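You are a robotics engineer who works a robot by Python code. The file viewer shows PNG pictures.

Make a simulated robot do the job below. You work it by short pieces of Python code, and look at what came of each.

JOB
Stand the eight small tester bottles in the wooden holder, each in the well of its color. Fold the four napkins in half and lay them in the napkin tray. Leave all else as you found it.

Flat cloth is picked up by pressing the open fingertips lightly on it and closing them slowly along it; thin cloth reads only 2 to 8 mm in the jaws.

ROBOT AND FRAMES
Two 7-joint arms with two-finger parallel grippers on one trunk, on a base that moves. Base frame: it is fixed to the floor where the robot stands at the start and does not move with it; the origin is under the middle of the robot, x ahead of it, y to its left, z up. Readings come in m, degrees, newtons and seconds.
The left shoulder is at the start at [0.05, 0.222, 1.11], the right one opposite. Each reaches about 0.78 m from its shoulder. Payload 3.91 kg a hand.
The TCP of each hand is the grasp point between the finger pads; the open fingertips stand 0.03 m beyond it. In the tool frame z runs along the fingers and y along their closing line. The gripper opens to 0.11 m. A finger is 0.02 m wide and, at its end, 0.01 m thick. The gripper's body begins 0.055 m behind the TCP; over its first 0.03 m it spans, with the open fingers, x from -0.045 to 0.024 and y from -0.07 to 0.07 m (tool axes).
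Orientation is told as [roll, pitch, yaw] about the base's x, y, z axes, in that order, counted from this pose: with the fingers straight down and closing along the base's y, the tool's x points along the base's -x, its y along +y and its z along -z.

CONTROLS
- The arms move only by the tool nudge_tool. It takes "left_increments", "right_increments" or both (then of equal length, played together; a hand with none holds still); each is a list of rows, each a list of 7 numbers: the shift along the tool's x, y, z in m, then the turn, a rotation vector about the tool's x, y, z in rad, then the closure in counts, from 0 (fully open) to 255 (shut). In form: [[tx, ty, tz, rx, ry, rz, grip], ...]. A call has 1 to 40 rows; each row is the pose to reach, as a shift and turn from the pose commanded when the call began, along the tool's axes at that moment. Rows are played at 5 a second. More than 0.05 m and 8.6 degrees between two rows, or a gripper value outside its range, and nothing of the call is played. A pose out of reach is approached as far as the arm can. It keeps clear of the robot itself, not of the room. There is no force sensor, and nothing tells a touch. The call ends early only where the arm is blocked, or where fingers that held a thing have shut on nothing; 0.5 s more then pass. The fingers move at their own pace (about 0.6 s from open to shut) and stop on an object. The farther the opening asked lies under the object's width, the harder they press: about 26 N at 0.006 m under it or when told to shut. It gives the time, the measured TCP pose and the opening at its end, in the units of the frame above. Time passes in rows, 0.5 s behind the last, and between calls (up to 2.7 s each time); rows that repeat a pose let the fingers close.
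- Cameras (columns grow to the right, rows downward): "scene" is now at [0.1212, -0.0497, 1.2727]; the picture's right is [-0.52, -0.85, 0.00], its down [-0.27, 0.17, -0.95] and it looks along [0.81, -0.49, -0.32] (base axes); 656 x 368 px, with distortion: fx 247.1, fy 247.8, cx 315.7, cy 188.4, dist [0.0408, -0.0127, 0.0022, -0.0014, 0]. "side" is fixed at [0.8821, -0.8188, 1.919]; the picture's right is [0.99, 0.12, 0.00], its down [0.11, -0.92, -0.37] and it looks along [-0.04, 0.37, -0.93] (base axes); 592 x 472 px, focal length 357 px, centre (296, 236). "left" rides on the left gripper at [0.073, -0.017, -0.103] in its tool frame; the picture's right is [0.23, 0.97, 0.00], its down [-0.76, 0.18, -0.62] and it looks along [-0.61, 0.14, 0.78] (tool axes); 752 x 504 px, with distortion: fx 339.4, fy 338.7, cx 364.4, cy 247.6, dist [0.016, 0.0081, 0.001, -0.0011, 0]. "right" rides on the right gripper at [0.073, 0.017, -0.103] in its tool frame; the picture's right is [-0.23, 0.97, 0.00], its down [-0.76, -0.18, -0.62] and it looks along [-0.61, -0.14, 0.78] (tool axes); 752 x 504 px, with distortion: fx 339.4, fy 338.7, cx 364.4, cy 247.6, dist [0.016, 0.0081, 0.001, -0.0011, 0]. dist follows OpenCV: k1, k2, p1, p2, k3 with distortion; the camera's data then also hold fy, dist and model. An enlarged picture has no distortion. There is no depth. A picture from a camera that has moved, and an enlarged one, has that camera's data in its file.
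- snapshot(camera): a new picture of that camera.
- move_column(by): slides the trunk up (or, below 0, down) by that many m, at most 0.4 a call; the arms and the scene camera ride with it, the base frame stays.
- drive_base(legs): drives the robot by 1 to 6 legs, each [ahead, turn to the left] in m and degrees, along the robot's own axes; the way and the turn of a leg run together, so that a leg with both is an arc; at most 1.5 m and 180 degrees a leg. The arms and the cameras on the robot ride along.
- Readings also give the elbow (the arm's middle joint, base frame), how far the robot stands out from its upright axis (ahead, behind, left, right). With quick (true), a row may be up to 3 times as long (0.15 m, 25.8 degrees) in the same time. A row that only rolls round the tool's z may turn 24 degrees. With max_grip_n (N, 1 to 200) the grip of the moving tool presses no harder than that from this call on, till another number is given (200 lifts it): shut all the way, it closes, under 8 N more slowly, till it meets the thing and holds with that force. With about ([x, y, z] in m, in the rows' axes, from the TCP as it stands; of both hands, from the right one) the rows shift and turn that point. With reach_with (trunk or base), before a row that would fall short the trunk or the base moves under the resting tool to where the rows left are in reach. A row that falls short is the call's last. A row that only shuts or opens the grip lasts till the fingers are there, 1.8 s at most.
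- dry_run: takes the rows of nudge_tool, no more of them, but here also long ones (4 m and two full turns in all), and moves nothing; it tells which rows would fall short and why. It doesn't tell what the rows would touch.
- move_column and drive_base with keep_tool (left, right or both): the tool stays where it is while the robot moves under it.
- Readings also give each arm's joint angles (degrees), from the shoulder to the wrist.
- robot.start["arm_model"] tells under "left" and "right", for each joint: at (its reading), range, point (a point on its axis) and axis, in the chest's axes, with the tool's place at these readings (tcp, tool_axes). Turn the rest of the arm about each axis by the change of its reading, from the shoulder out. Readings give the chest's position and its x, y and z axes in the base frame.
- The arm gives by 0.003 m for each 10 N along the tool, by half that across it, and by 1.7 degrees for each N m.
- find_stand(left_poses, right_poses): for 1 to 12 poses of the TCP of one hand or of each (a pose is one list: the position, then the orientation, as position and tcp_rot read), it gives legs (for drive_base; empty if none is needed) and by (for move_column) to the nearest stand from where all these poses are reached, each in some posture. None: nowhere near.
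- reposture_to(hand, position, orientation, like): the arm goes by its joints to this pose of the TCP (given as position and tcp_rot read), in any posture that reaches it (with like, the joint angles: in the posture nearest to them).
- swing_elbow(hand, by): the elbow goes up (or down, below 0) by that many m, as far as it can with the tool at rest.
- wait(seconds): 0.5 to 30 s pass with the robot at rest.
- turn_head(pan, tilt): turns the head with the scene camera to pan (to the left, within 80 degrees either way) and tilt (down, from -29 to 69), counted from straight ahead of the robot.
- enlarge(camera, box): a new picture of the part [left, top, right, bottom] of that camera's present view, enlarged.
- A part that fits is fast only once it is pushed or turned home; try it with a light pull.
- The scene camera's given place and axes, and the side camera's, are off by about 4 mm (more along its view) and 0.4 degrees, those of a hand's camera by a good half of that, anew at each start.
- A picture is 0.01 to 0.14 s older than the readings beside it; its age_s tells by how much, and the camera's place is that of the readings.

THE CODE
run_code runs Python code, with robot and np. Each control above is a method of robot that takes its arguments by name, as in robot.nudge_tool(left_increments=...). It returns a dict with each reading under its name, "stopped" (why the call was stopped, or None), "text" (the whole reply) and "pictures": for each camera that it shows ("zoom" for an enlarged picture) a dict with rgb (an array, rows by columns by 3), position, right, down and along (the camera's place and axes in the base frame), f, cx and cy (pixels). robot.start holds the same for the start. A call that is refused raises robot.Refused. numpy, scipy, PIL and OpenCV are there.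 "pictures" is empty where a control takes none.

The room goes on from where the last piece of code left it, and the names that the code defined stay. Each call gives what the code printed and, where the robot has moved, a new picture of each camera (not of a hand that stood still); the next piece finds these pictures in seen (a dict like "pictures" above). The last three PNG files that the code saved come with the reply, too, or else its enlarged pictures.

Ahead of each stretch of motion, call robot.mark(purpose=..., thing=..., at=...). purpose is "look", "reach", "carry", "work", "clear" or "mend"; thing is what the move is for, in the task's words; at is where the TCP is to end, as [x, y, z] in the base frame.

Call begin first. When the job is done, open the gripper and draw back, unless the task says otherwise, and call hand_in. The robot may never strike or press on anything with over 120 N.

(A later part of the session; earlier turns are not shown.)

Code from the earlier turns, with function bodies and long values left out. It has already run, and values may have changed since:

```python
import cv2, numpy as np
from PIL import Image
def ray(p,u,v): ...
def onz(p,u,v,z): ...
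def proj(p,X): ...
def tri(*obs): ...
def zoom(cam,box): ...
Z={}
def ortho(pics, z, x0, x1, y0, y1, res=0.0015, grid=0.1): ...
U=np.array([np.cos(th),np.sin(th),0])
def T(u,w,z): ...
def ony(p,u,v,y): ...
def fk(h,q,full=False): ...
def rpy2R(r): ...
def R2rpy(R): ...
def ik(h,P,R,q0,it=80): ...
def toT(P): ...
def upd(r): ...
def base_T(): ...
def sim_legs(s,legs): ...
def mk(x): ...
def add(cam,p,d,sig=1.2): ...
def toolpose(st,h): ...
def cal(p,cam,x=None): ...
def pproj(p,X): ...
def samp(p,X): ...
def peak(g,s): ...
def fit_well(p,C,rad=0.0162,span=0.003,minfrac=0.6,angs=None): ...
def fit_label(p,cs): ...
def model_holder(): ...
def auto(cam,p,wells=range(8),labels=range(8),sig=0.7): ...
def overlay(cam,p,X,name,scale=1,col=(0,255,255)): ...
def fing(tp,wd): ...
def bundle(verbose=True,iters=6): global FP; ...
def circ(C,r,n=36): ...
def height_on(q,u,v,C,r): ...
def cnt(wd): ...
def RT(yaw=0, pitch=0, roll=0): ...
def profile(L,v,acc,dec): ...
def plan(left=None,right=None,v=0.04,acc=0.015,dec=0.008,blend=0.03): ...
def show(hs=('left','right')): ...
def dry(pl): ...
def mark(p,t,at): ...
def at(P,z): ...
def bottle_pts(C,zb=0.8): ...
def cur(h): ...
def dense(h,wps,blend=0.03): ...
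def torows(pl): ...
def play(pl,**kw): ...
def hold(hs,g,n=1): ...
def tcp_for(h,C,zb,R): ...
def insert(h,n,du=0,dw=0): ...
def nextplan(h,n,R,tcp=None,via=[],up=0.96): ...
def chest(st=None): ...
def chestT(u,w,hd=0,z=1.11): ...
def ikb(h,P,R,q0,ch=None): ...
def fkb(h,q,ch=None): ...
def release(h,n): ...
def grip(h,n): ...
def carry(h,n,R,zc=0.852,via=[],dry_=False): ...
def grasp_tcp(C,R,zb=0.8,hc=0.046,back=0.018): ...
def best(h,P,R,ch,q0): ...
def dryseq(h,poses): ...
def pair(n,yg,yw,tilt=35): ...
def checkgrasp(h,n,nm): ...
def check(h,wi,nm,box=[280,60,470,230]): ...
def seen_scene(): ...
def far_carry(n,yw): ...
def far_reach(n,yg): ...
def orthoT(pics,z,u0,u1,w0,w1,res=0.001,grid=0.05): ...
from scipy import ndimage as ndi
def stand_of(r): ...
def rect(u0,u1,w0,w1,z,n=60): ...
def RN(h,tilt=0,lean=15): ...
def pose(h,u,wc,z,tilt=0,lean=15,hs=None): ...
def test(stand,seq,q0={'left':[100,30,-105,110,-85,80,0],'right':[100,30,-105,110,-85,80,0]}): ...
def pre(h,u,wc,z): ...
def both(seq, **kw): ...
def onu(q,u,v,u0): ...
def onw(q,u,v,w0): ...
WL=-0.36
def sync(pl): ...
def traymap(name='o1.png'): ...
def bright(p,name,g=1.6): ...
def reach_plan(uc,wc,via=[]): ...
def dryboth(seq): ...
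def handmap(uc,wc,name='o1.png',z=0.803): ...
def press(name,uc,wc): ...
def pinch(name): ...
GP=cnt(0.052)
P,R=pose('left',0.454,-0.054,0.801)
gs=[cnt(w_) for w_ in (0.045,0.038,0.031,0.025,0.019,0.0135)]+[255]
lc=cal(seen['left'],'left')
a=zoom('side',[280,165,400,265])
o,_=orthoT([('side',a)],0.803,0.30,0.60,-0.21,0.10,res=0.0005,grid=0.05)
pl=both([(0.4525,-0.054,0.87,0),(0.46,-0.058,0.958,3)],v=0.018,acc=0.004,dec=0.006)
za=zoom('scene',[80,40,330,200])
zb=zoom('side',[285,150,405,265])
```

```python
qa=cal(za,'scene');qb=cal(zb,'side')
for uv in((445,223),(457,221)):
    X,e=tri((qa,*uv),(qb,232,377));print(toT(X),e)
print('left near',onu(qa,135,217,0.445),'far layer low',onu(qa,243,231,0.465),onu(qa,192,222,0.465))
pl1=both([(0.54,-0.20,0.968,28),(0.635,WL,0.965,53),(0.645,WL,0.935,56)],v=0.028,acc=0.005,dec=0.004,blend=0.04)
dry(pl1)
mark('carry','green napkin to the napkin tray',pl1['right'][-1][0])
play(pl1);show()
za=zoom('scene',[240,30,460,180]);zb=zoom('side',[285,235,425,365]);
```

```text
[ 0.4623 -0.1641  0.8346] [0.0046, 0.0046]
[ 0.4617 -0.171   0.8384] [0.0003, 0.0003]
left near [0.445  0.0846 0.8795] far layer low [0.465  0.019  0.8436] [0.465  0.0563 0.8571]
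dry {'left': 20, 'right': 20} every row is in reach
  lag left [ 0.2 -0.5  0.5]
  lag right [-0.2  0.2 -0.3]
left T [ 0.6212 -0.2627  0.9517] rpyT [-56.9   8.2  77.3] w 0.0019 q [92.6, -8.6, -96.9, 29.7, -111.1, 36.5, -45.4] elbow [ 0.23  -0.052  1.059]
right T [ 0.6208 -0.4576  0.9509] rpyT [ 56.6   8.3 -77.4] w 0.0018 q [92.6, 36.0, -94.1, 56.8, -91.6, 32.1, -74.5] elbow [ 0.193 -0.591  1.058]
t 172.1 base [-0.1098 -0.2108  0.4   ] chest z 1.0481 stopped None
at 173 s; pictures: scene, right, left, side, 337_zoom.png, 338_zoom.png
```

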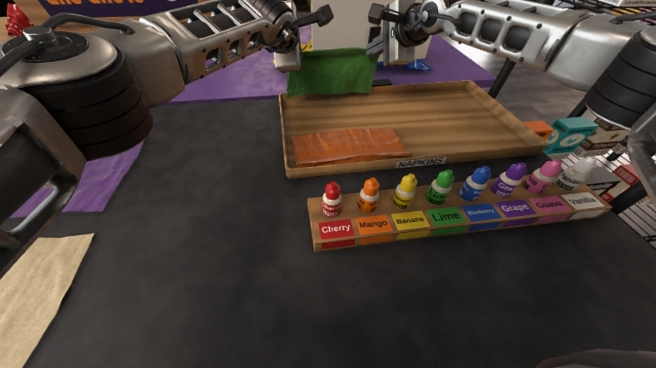

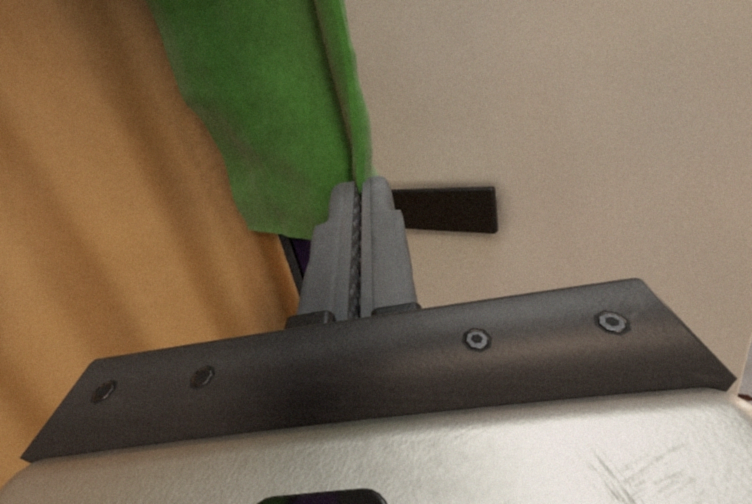

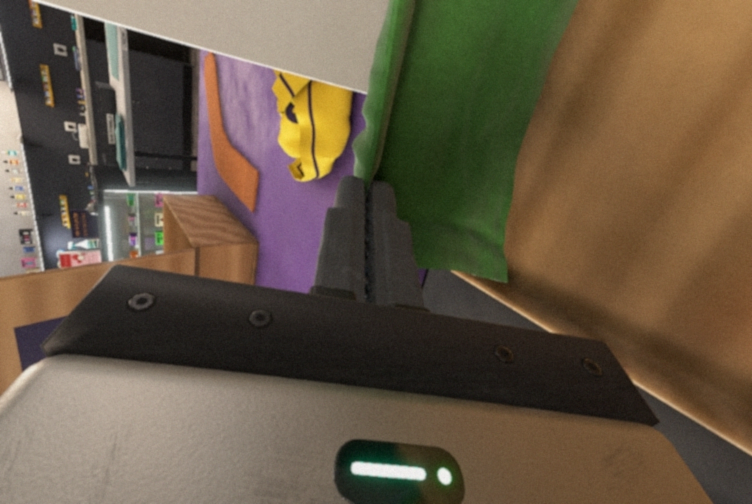

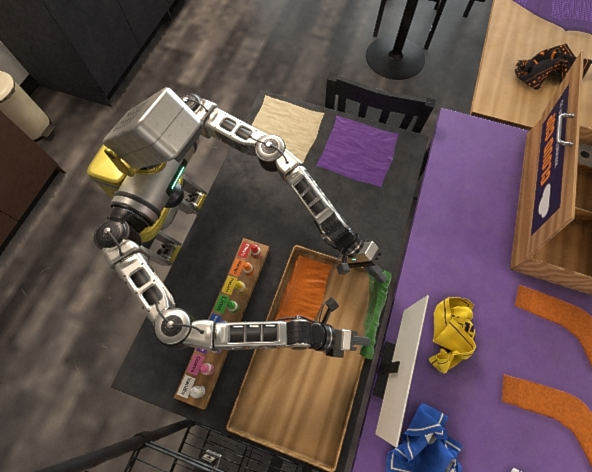

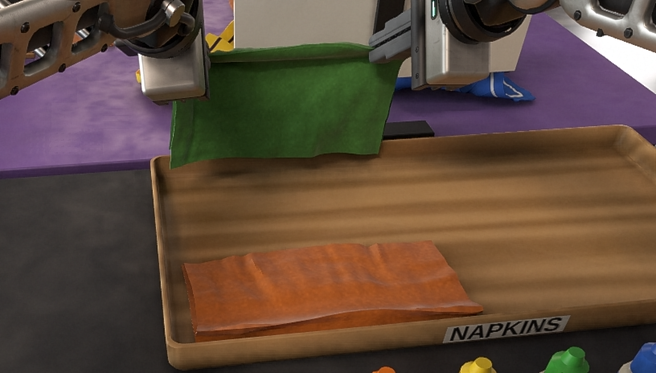

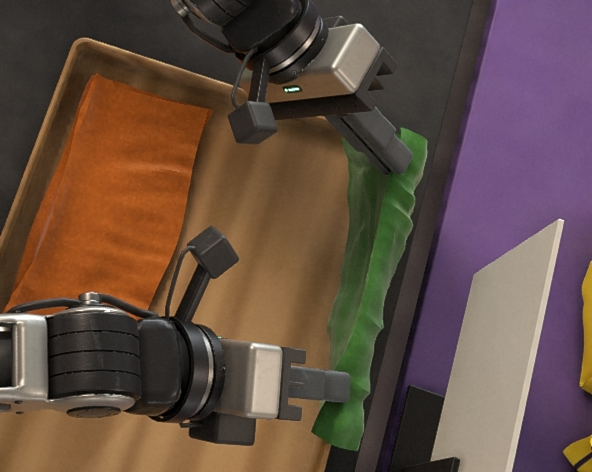

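```python
qa=cal(za,'scene')
for a in[((qa,170,168),(cal(seen['left'],'left'),508,281)),((qa,379,153),(cal(seen['right'],'right'),253,232))]:
    X,e=tri(*a);print('bottom corner',toT(X),e)
bright(zoom('scene',[275,45,385,108]),'o1.png',1.8)
```

```text
bottom corner [ 0.6048 -0.2327  0.8461] [0.0001, 0.0001]
bottom corner [ 0.6532 -0.4749  0.8214] [0.0019, 0.0019]
at 173 s; pictures: o1.png
```

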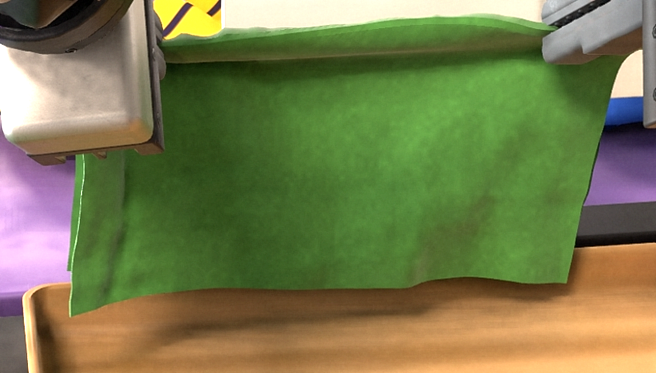

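```python
zs=zoom('scene',[275,45,385,108]);zd=zoom('side',[335,258,415,370]);zl=zoom('left',[330,0,600,300])
def gmask(p):
    a=p['rgb'].astype(float);return ndi.binary_opening((a[...,1]>1.12*a[...,0])&(a[...,1]>1.2*a[...,2]),iterations=1)
ms=gmask(zs);qs=cal(zs,'scene');qd=cal(zd,'side');md=gmask(zd);ql=cal(seen['left'],'left');ml=gmask(seen['left']);qr=cal(seen['right'],'right');mr=gmask(seen['right'])
def inside(q,m,X):
    uv=np.round(proj(q,X)).astype(int);h,w=m.shape
    ok=(uv[:,0]>=0)&(uv[:,0]<w)&(uv[:,1]>=0)&(uv[:,1]<h);r=np.ones(len(X),bool);r[ok]=m[uv[ok,1],uv[ok,0]];return r
for c in range(75,570,35):
    rr=np.nonzero(ms[:,c])[0].max();o,d=ray(qs,c,rr)
    us=np.arange(0.56,0.70,0.001);X=o+d*((us+0.545-o@U)/(d@U))[:,None]
    i=np.nonzero(inside(qd,md,X))[0]
    if len(i): print(c,toT(X[i[0]]).round(3))
bright(zd,'o1.png',1.5);bright(zl,'o2.png',2.0)
```

```text
75 [ 0.608 -0.235  0.844]
110 [ 0.618 -0.251  0.843]
145 [ 0.623 -0.267  0.843]
180 [ 0.626 -0.283  0.842]
215 [ 0.633 -0.3    0.839]
250 [ 0.636 -0.316  0.836]
285 [ 0.637 -0.333  0.834]
320 [ 0.639 -0.349  0.832]
355 [ 0.639 -0.366  0.831]
390 [ 0.64  -0.383  0.83 ]
425 [ 0.649 -0.402  0.827]
460 [ 0.654 -0.42   0.825]
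495 [ 0.667 -0.442  0.816]
530 [ 0.652 -0.455  0.821]
565 [ 0.651 -0.472  0.82 ]
at 173 s; pictures: o1.png, o2.png
```

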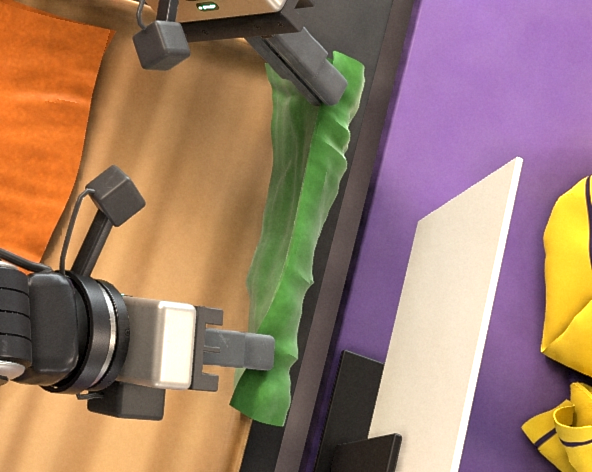

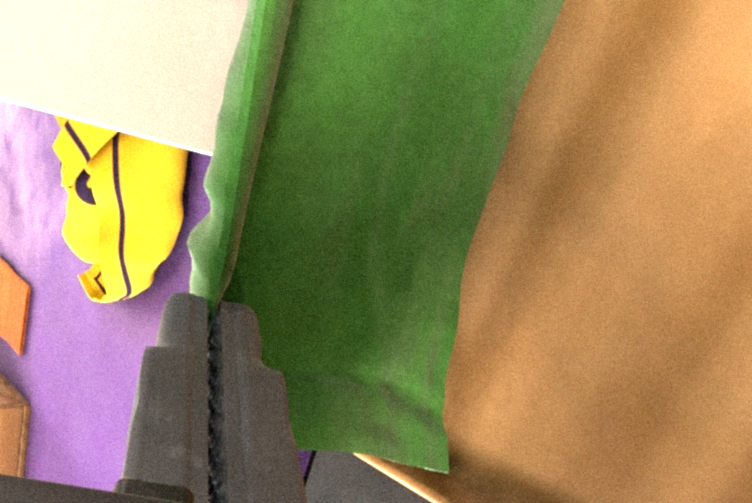

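```python
WG=-0.362
pl=both([(0.638,WG,0.921,54),(0.60,WG,0.897,47),(0.578,WG,0.878,43)],v=0.016,acc=0.006,dec=0.004,blend=0.02)
mark('carry','green napkin: lay it down in the napkin tray',pose('right',0.525,WG,0.822,33)[0])
play(pl);show()
bright(zoom('scene',[270,60,400,150]),'o1.png',1.6);bright(zoom('left',[130,60,600,330]),'o2.png',1.6);bright(zoom('side',[310,250,410,350]),'o3.png',1.4)
```

```text
lag left [-0.2 -0.6  0. ]
  lag right [-0.5  0.4  0.1]
left T [ 0.558  -0.2649  0.8992] rpyT [-44.   10.9  79.6] w 0.0019 q [92.4, 0.4, -98.4, 51.8, -110.9, 47.3, -33.1] elbow [ 0.236 -0.006  1.056]
right T [ 0.5578 -0.4594  0.8993] rpyT [ 44.   10.8 -79.3] w 0.0018 q [94.5, 43.7, -100.4, 71.6, -91.3, 39.4, -65.3] elbow [ 0.169 -0.624  1.061]
t 175.3 base [-0.1098 -0.2108  0.4   ] chest z 1.0468 stopped None
at 175 s; pictures: scene, right, left, side, o1.png, o2.png, o3.png
```

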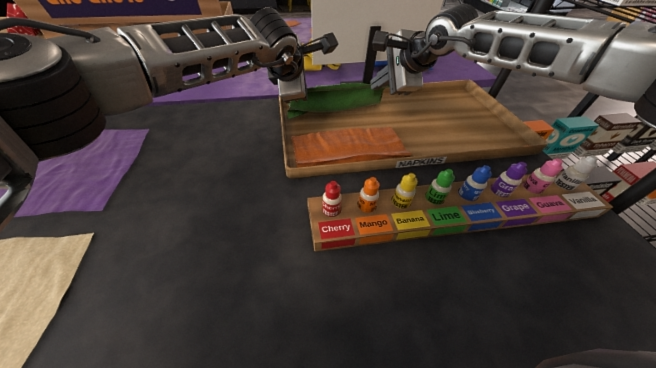

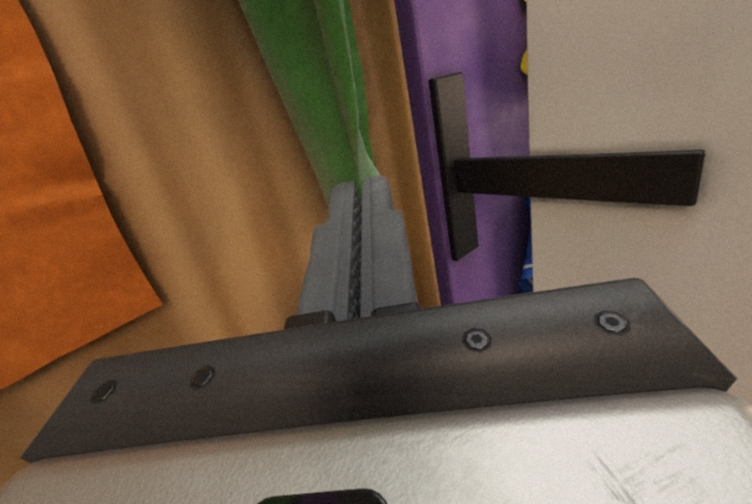

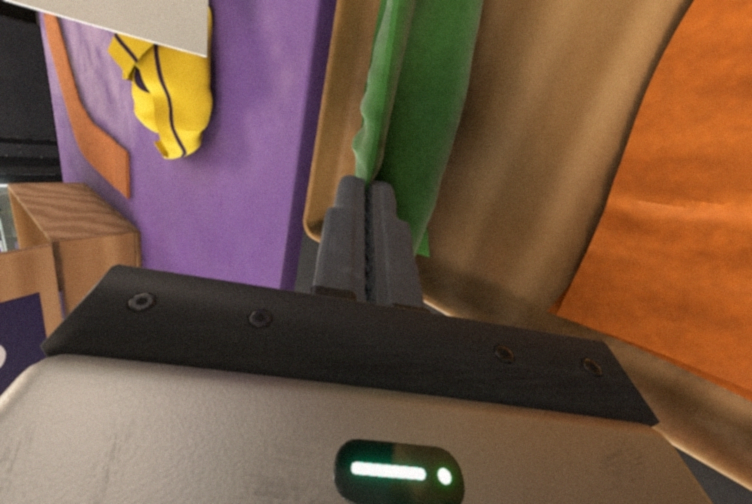

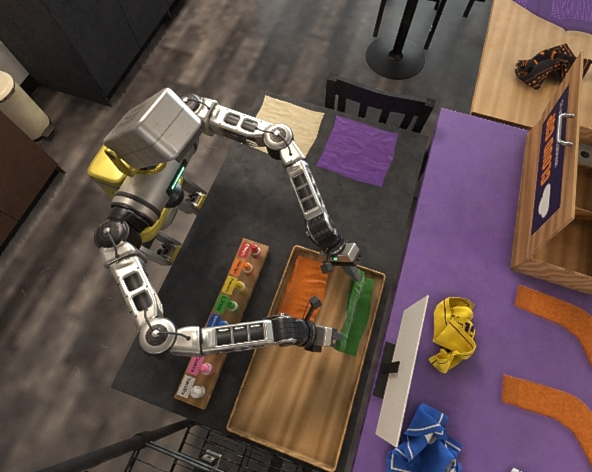

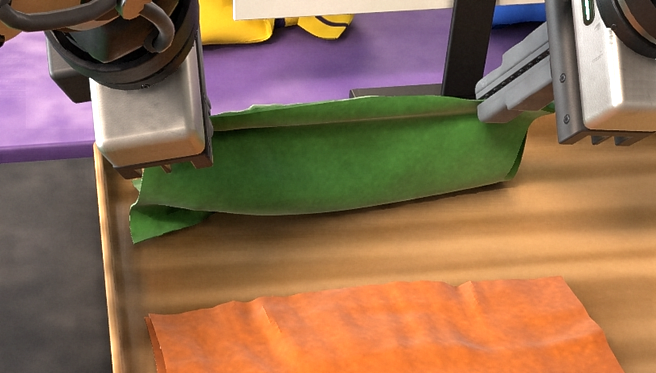

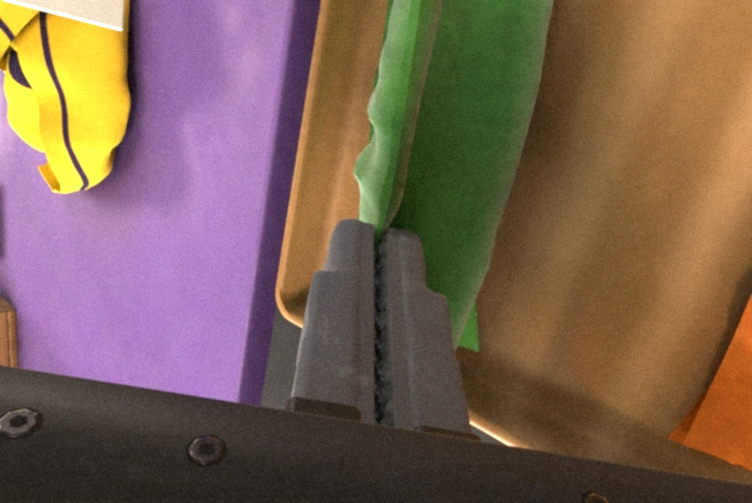

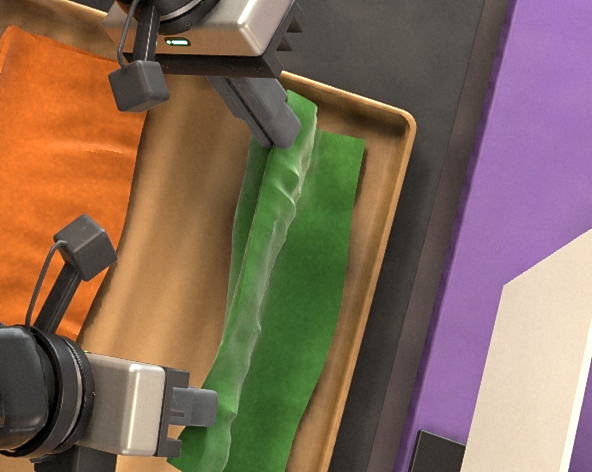

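```python
def both2(seq,**kw):
    # seq of (uL,zL,uR,zR,wc,tilt)
    wp={'left':[pose('left',s[0],s[4],s[1],s[5]) for s in seq],'right':[pose('right',s[2],s[4],s[3],s[5]) for s in seq]}
    return plan(**wp,**kw)
pl=both2([(0.61,0.908,0.607,0.912,WG,50),(0.655,0.921,0.642,0.936,WG,60)],v=0.016,acc=0.006,dec=0.004,blend=0.02)
r=robot.dry_run(**torows(pl));print(r['text'])
if 'every row' in r['text']:
    mark('mend','green napkin: free its lower corner',pl['right'][-1][0])
    play(pl);show()
    zs=zoom('scene',[275,45,385,108]);bright(zs,'o1.png',1.8);zl=zoom('left',[330,60,630,360]);bright(zl,'o2.png',1.8);zd=zoom('side',[335,258,415,370]);bright(zd,'o3.png',1.5)
```

```text
every row is in reach
  lag left [ 0.1 -0.4 -0.4]
  lag right [-0.1  0.8 -0.1]
left T [ 0.63   -0.2646  0.9351] rpyT [-60.7   7.7  77. ] w 0.0019 q [90.0, -10.4, -98.6, 26.4, -115.7, 31.0, -42.2] elbow [ 0.228 -0.061  1.044]
right T [ 0.6168 -0.4589  0.9504] rpyT [ 60.7   7.5 -76.7] w 0.0018 q [93.1, 38.6, -97.0, 61.6, -96.3, 26.2, -69.0] elbow [ 0.186 -0.603  1.058]
t 177.8 base [-0.1098 -0.2108  0.4   ] chest z 1.0468 stopped None
at 178 s; pictures: scene, right, left, side, o1.png, o2.png, o3.png
```

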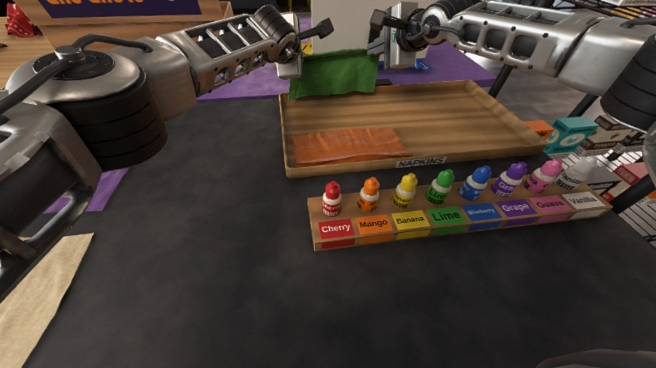

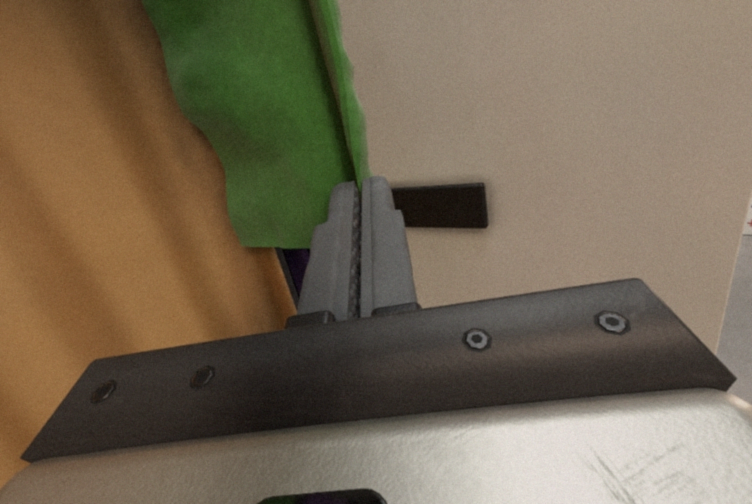

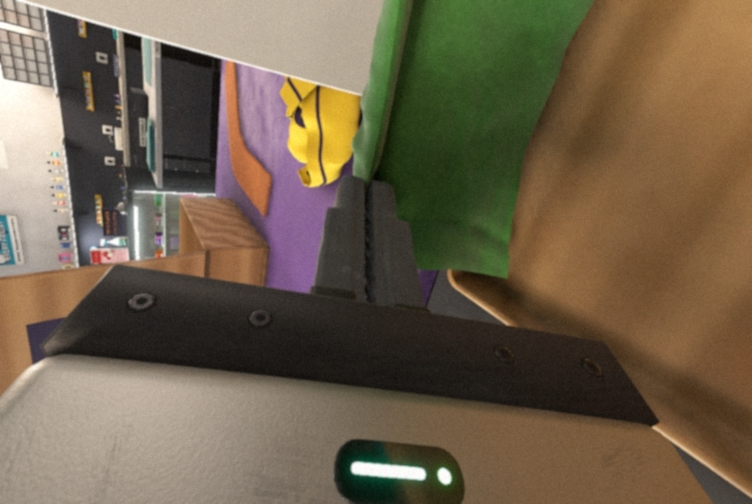

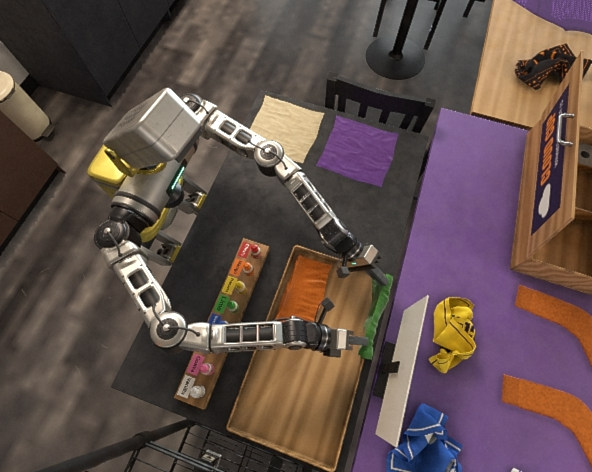

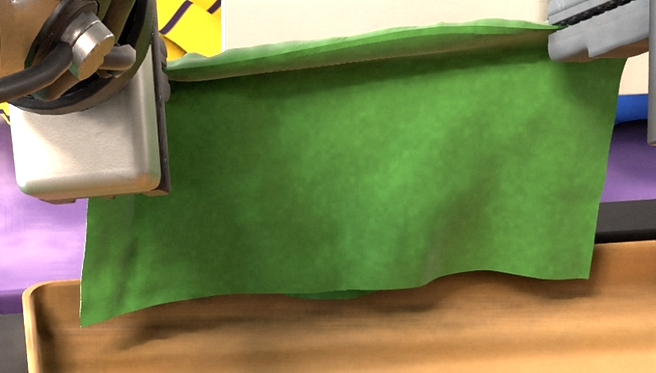

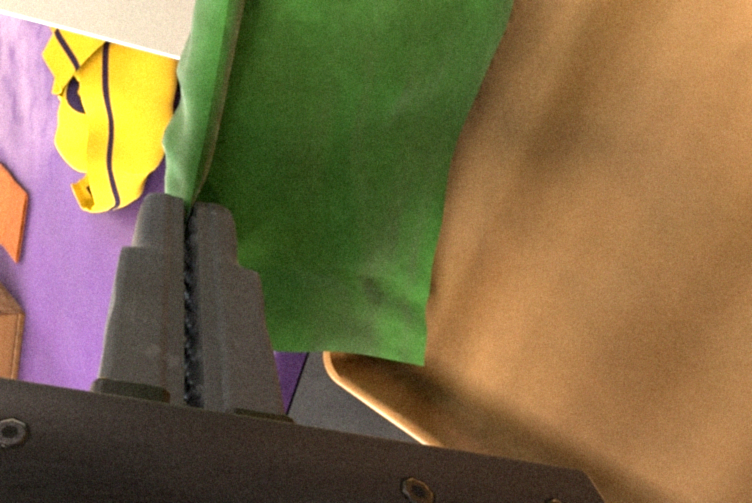

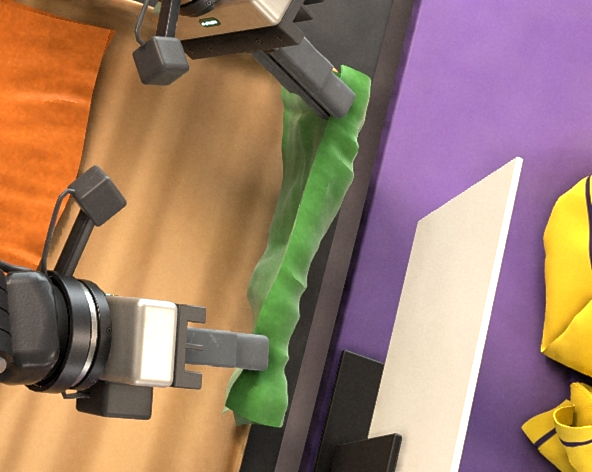

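```python
qs=cal(zs,'scene');ms=gmask(zs);qd=cal(zd,'side');md=gmask(zd)
for a in[((qs,80,327),(cal(zl,'left'),425,366)),((qs,589,278),(cal(seen['right'],'right'),232,246))]:
    X,e=tri(*a);print('bottom corner',toT(X),e)
for c in range(85,590,35):
    rr=np.nonzero(ms[:,c])[0].max();o,d=ray(qs,c,rr)
    us=np.arange(0.56,0.70,0.001);X=o+d*((us+0.545-o@U)/(d@U))[:,None]
    i=np.nonzero(inside(qd,md,X))[0]
    if len(i): print(c,toT(X[i[0]]).round(3))
# tray floor height from the orange napkin's lower-layer corner and the green corner that lay on the floor
X,e=tri((cal(Z['f1'],'scene'),128,110),(cal(Z['f3'],'left'),38,296));print('orange lower corner',toT(X),e)
X,e=tri((cal(Z['f1'],'scene'),136,105),(cal(Z['f3'],'left'),50,290));print('orange upper corner',toT(X),e)
```

```text
bottom corner [ 0.6215 -0.2369  0.8291] [0.0003, 0.0003]
bottom corner [ 0.6367 -0.4781  0.8279] [0.0002, 0.0002]
85 [ 0.674 -0.241  0.801]
120 [ 0.631 -0.256  0.829]
155 [ 0.635 -0.272  0.83 ]
190 [ 0.638 -0.289  0.83 ]
225 [ 0.648 -0.306  0.827]
260 [ 0.646 -0.322  0.827]
295 [ 0.646 -0.339  0.824]
330 [ 0.648 -0.356  0.821]
365 [ 0.645 -0.372  0.823]
400 [ 0.642 -0.388  0.826]
435 [ 0.652 -0.407  0.825]
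470 [ 0.667 -0.429  0.82 ]
505 [ 0.662 -0.445  0.82 ]
540 [ 0.649 -0.458  0.823]
575 [ 0.657 -0.479  0.818]
orange lower corner [ 0.4926 -0.2323  0.8071] [0.0008, 0.0008]
orange upper corner [ 0.4882 -0.235   0.8122] [0.0006, 0.0006]
at 178 s; pictures: none, as the robot has not moved
```

```python
pl=both2([(0.651,0.905,0.640,0.920,WG,59),(0.643,0.897,0.633,0.912,WG,57),(0.615,0.893,0.608,0.905,WG,51),(0.58,0.886,0.576,0.892,WG,44)],v=0.014,acc=0.005,dec=0.004,blend=0.015)
mark('carry','green napkin: lay it down in the napkin tray',pose('right',0.518,WG,0.825,33)[0])
play(pl);show()
bright(zoom('scene',[270,60,400,150]),'o1.png',1.6);bright(zoom('left',[230,60,600,330]),'o2.png',1.6);bright(zoom('side',[310,250,410,350]),'o3.png',1.4)
```

```text
lag left [ 0.2 -0.5 -0.1]
  lag right [-0.4  0.6 -0.6]
left T [ 0.5601 -0.2647  0.9067] rpyT [-45.2  10.6  79.4] w 0.0019 q [92.9, 0.6, -98.2, 52.4, -112.2, 47.3, -32.4] elbow [ 0.236 -0.005  1.059]
right T [ 0.5555 -0.4592  0.9122] rpyT [ 45.2  10.8 -79.3] w 0.0018 q [94.8, 44.8, -98.6, 73.4, -93.2, 40.2, -63.8] elbow [ 0.165 -0.628  1.063]
t 180.4 base [-0.1098 -0.2108  0.4   ] chest z 1.0468 stopped None
at 181 s; pictures: scene, right, left, side, o1.png, o2.png, o3.png
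```

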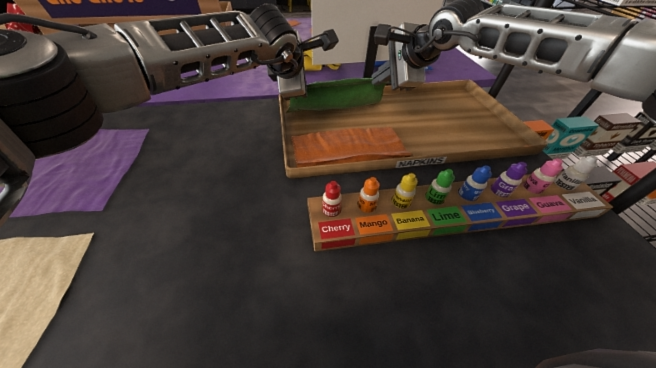

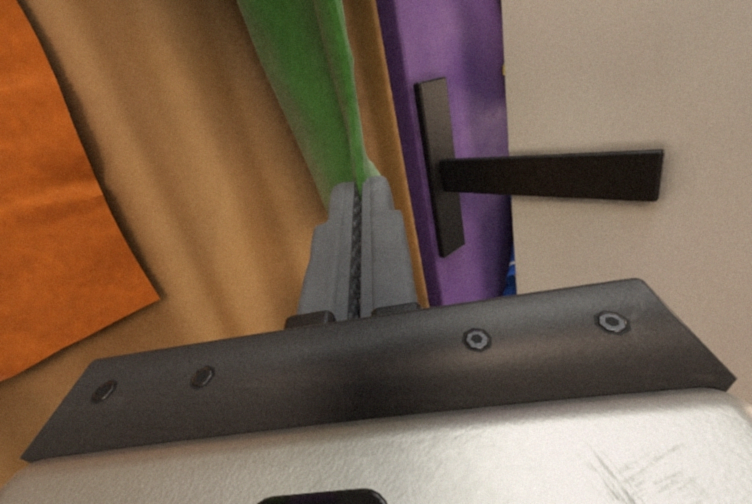

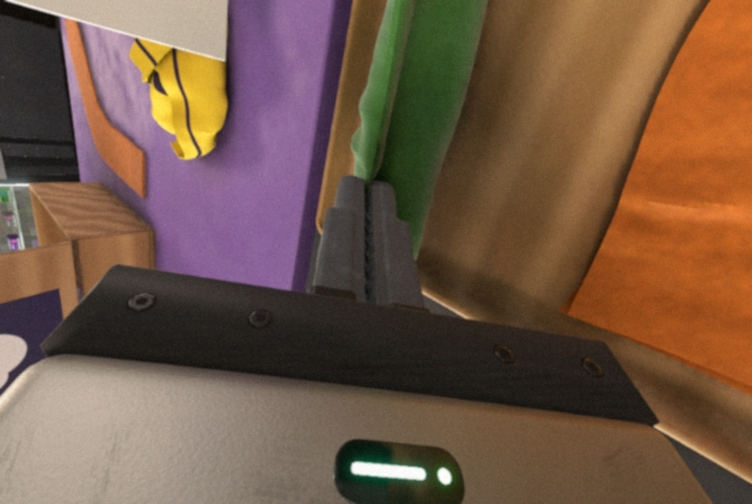

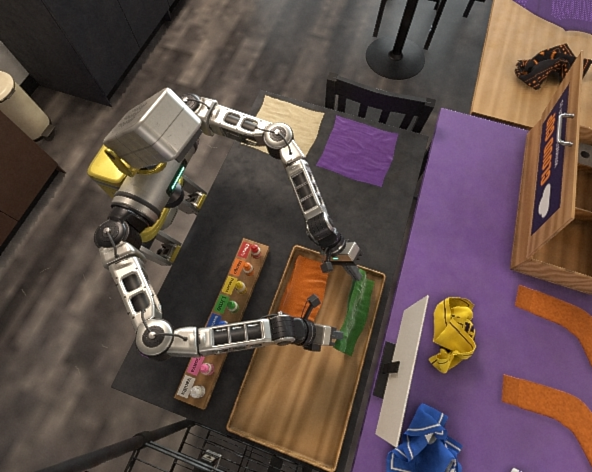

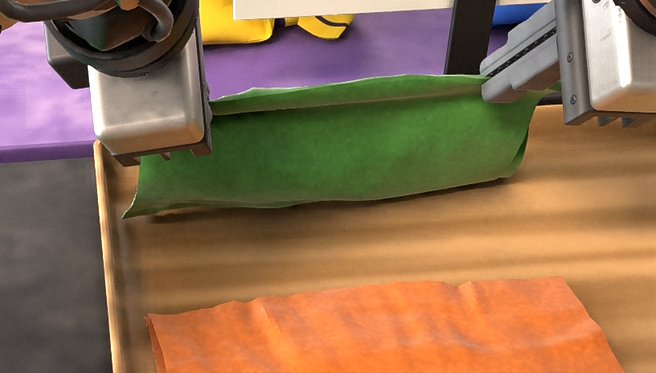

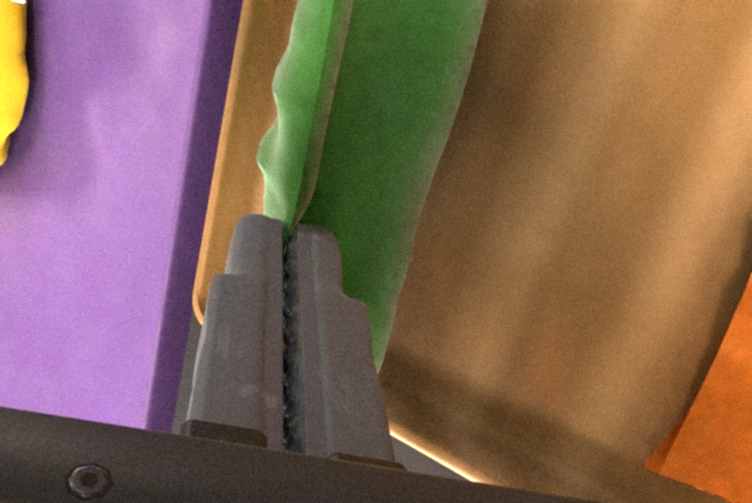

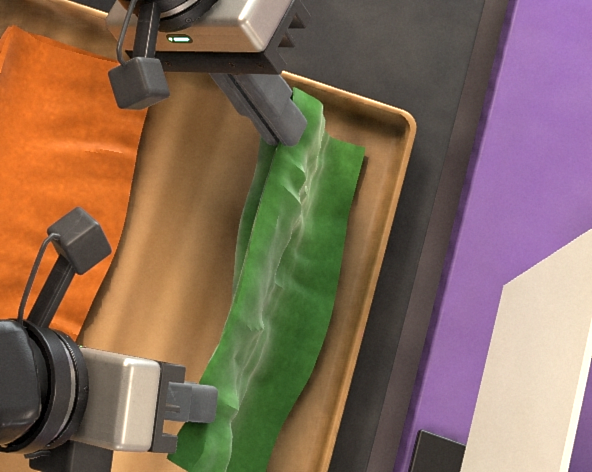

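```python
p=zoom('scene',[270,85,330,125]);bright(p,'o1.png',2.0)
```

```text
at 181 s; pictures: o1.png
```

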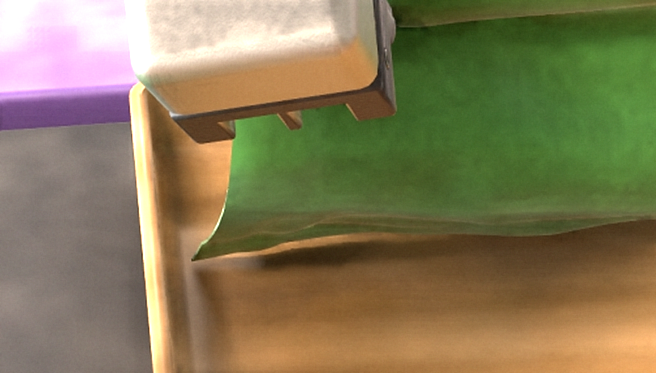

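```python
q=cal(p,'scene');print(toT(onz(q,191,261,0.806)),toT(onz(q,191,261,0.815)))
pl=both2([(0.545,0.872,0.545,0.873,WG,38),(0.524,0.845,0.524,0.845,WG,34),(0.517,0.825,0.517,0.825,WG,32)],v=0.014,acc=0.005,dec=0.003,blend=0.015)
mark('carry','green napkin: lay it down in the napkin tray',pl['right'][-1][0])
play(pl);show()
bright(zoom('scene',[270,70,400,150]),'o1.png',1.6);bright(zoom('left',[130,60,500,330]),'o2.png',1.6);bright(zoom('side',[300,250,410,360]),'o3.png',1.4)
```

```text
[ 0.599  -0.2255  0.806 ] [ 0.5841 -0.2255  0.815 ]
  lag left [ 0.4 -0.4 -0.4]
  lag right [-0.3  0.8  0. ]
left T [ 0.5021 -0.2647  0.8492] rpyT [-33.2  12.5  81.7] w 0.0019 q [90.3, 4.5, -100.0, 63.2, -107.5, 52.4, -27.4] elbow [0.236 0.016 1.047]
right T [ 0.5013 -0.459   0.8496] rpyT [ 33.2  12.8 -81.9] w 0.0018 q [92.6, 48.6, -102.5, 81.0, -91.0, 44.8, -60.0] elbow [ 0.153 -0.643  1.054]
t 182.8 base [-0.1098 -0.2108  0.4   ] chest z 1.0487 stopped None
at 183 s; pictures: scene, right, left, side, o1.png, o2.png, o3.png
```

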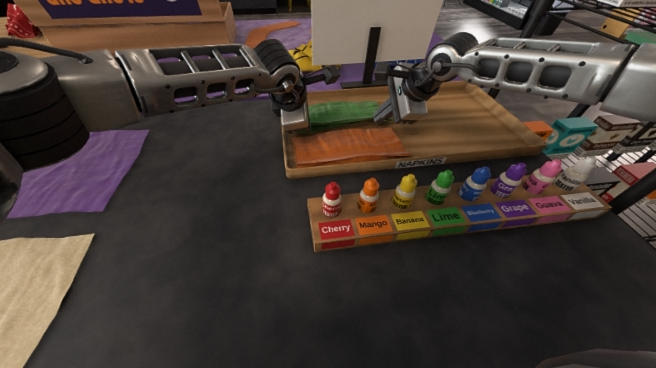

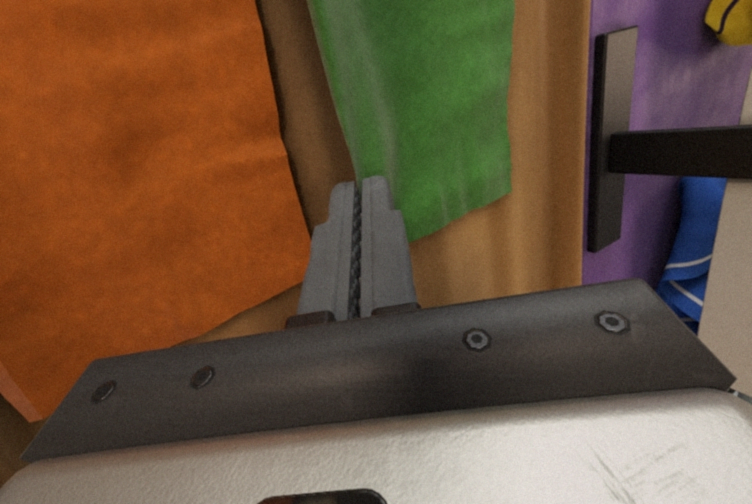

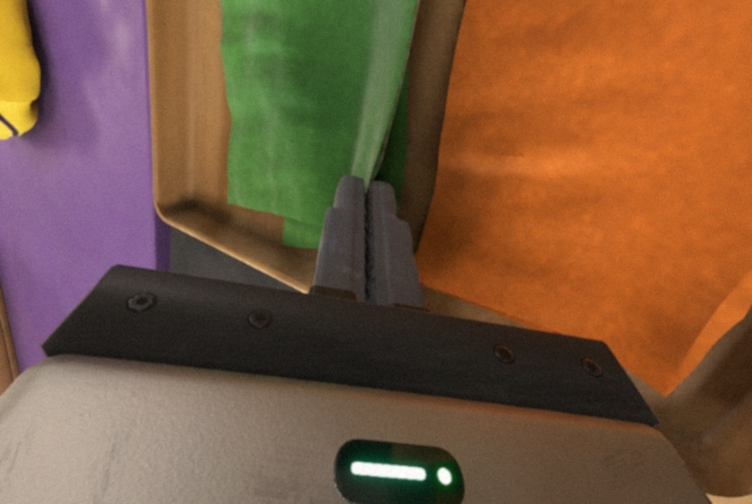

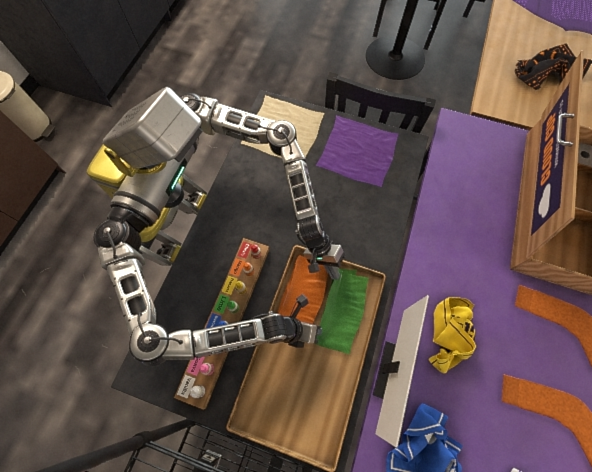

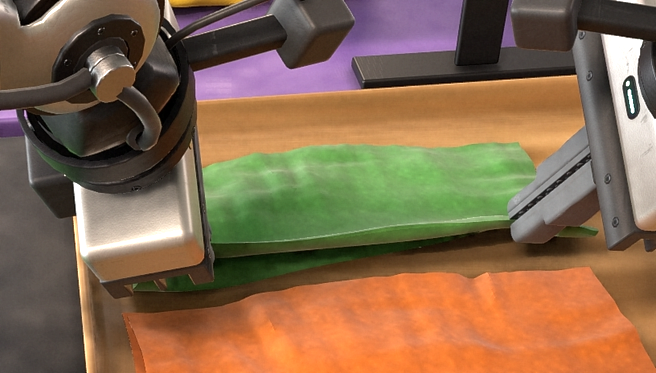

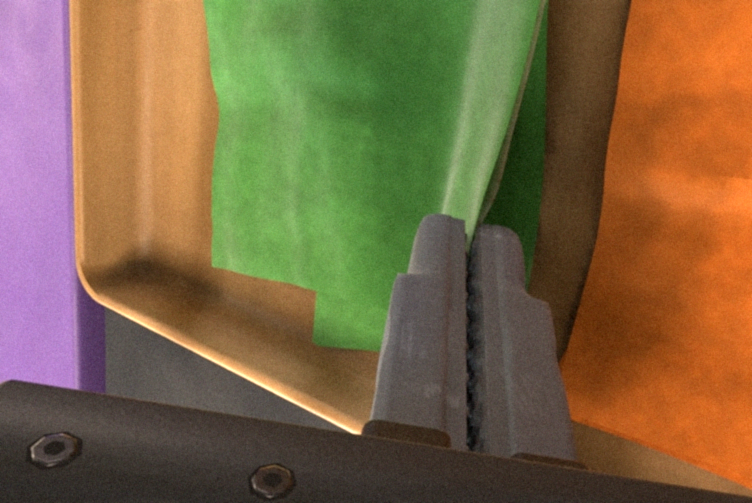

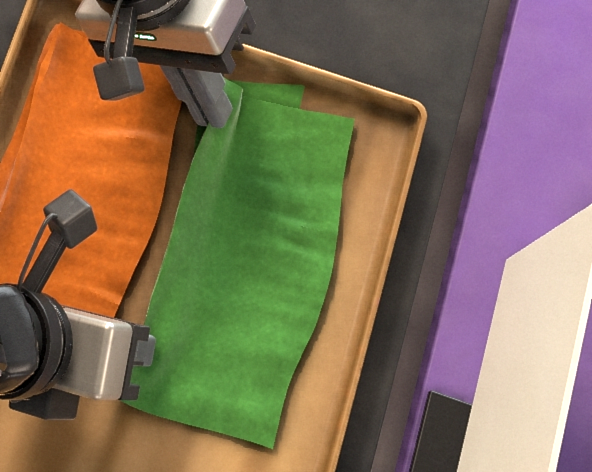

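```python
a=zoom('side',[300,250,410,360])
o,_=orthoT([('side',a)],0.81,0.45,0.68,-0.51,-0.20,res=0.0003,grid=0.025);Image.fromarray(np.clip(o*1.3,0,255).astype(np.uint8)).save('o1.png')
lc=cal(seen['left'],'left')
print('upper left',toT(onz(lc,228,203,0.811)),'lower left',toT(onz(lc,283,245,0.807)),'upper right',toT(onz(cal(seen['right'],'right'),511,191,0.811)))
bright(zoom('scene',[278,105,348,145]),'o2.png',2.2)
bright(zoom('right',[400,120,560,260]),'o3.png',1.6)
```

```text
upper left [ 0.6165 -0.2333  0.811 ] lower left [ 0.5721 -0.2201  0.807 ] upper right [ 0.6226 -0.4835  0.811 ]
at 183 s; pictures: o1.png, o2.png, o3.png
```

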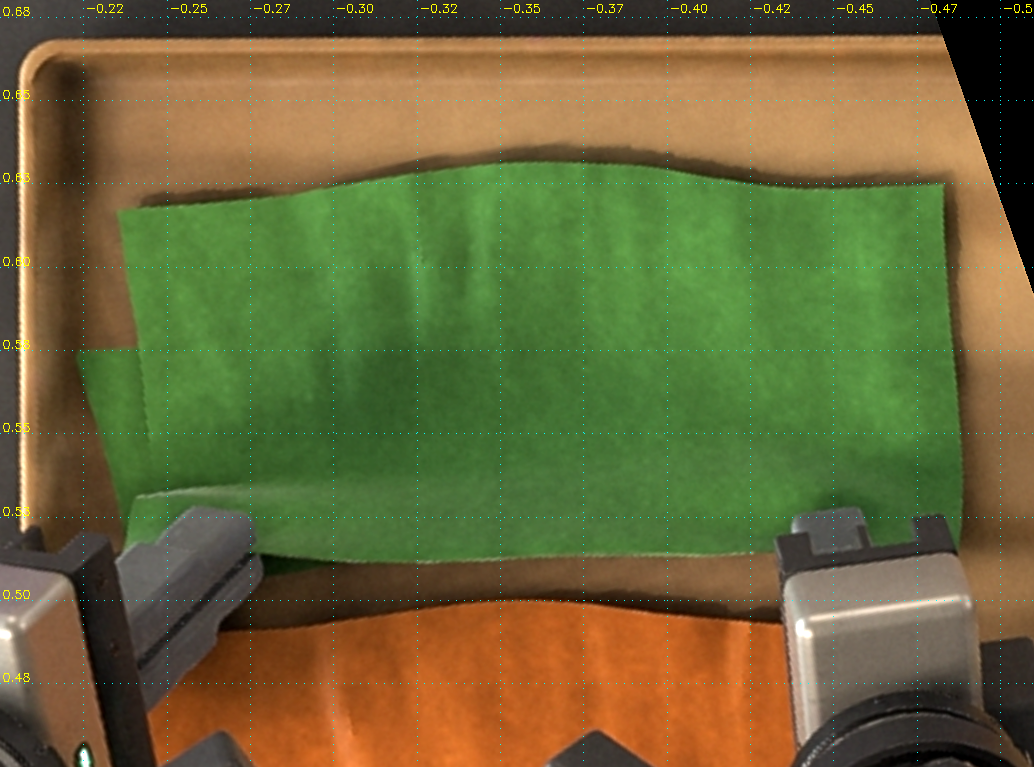

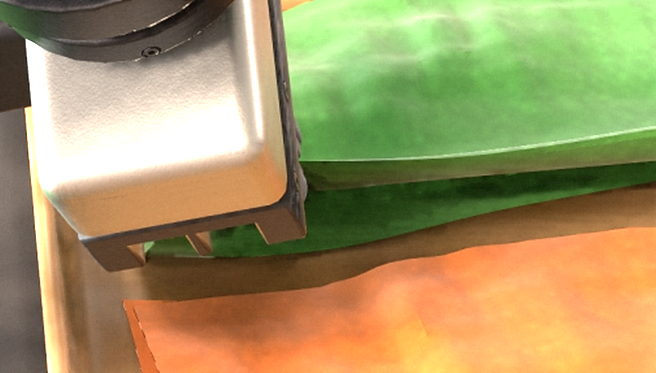

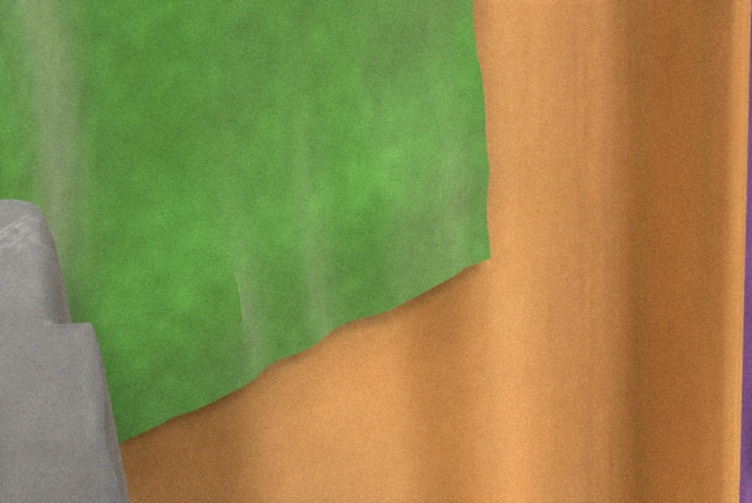

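```python
pl=both2([(0.487,0.828,0.50,0.827,WG-0.004,28)],v=0.008,acc=0.004,dec=0.003)
mark('mend','green napkin: pull the lower layer straight',pl['right'][-1][0])
play(pl);show()
def look_green():
    a=zoom('side',[290,245,410,360])
    o,_=orthoT([('side',a)],0.81,0.43,0.68,-0.51,-0.20,res=0.0003,grid=0.025);Image.fromarray(np.clip(o*1.3,0,255).astype(np.uint8)).save('o1.png')
    bright(zoom('scene',[275,90,415,165]),'o2.png',1.8)
look_green()
```

```text
lag left [-0.4 -0.5  0.1]
  lag right [0.3 1.  0.3]
left T [ 0.473  -0.2687  0.8537] rpyT [-29.   13.2  82.8] w 0.0019 q [91.5, 6.1, -99.1, 69.2, -105.3, 56.4, -24.2] elbow [0.237 0.024 1.053]
right T [ 0.4867 -0.4628  0.8529] rpyT [ 28.7  13.3 -82.6] w 0.0018 q [93.6, 49.6, -102.0, 81.8, -87.6, 49.8, -61.4] elbow [ 0.149 -0.646  1.058]
t 184.4 base [-0.1098 -0.2108  0.4   ] chest z 1.0487 stopped None
at 184 s; pictures: scene, right, left, side, o1.png, o2.png
```

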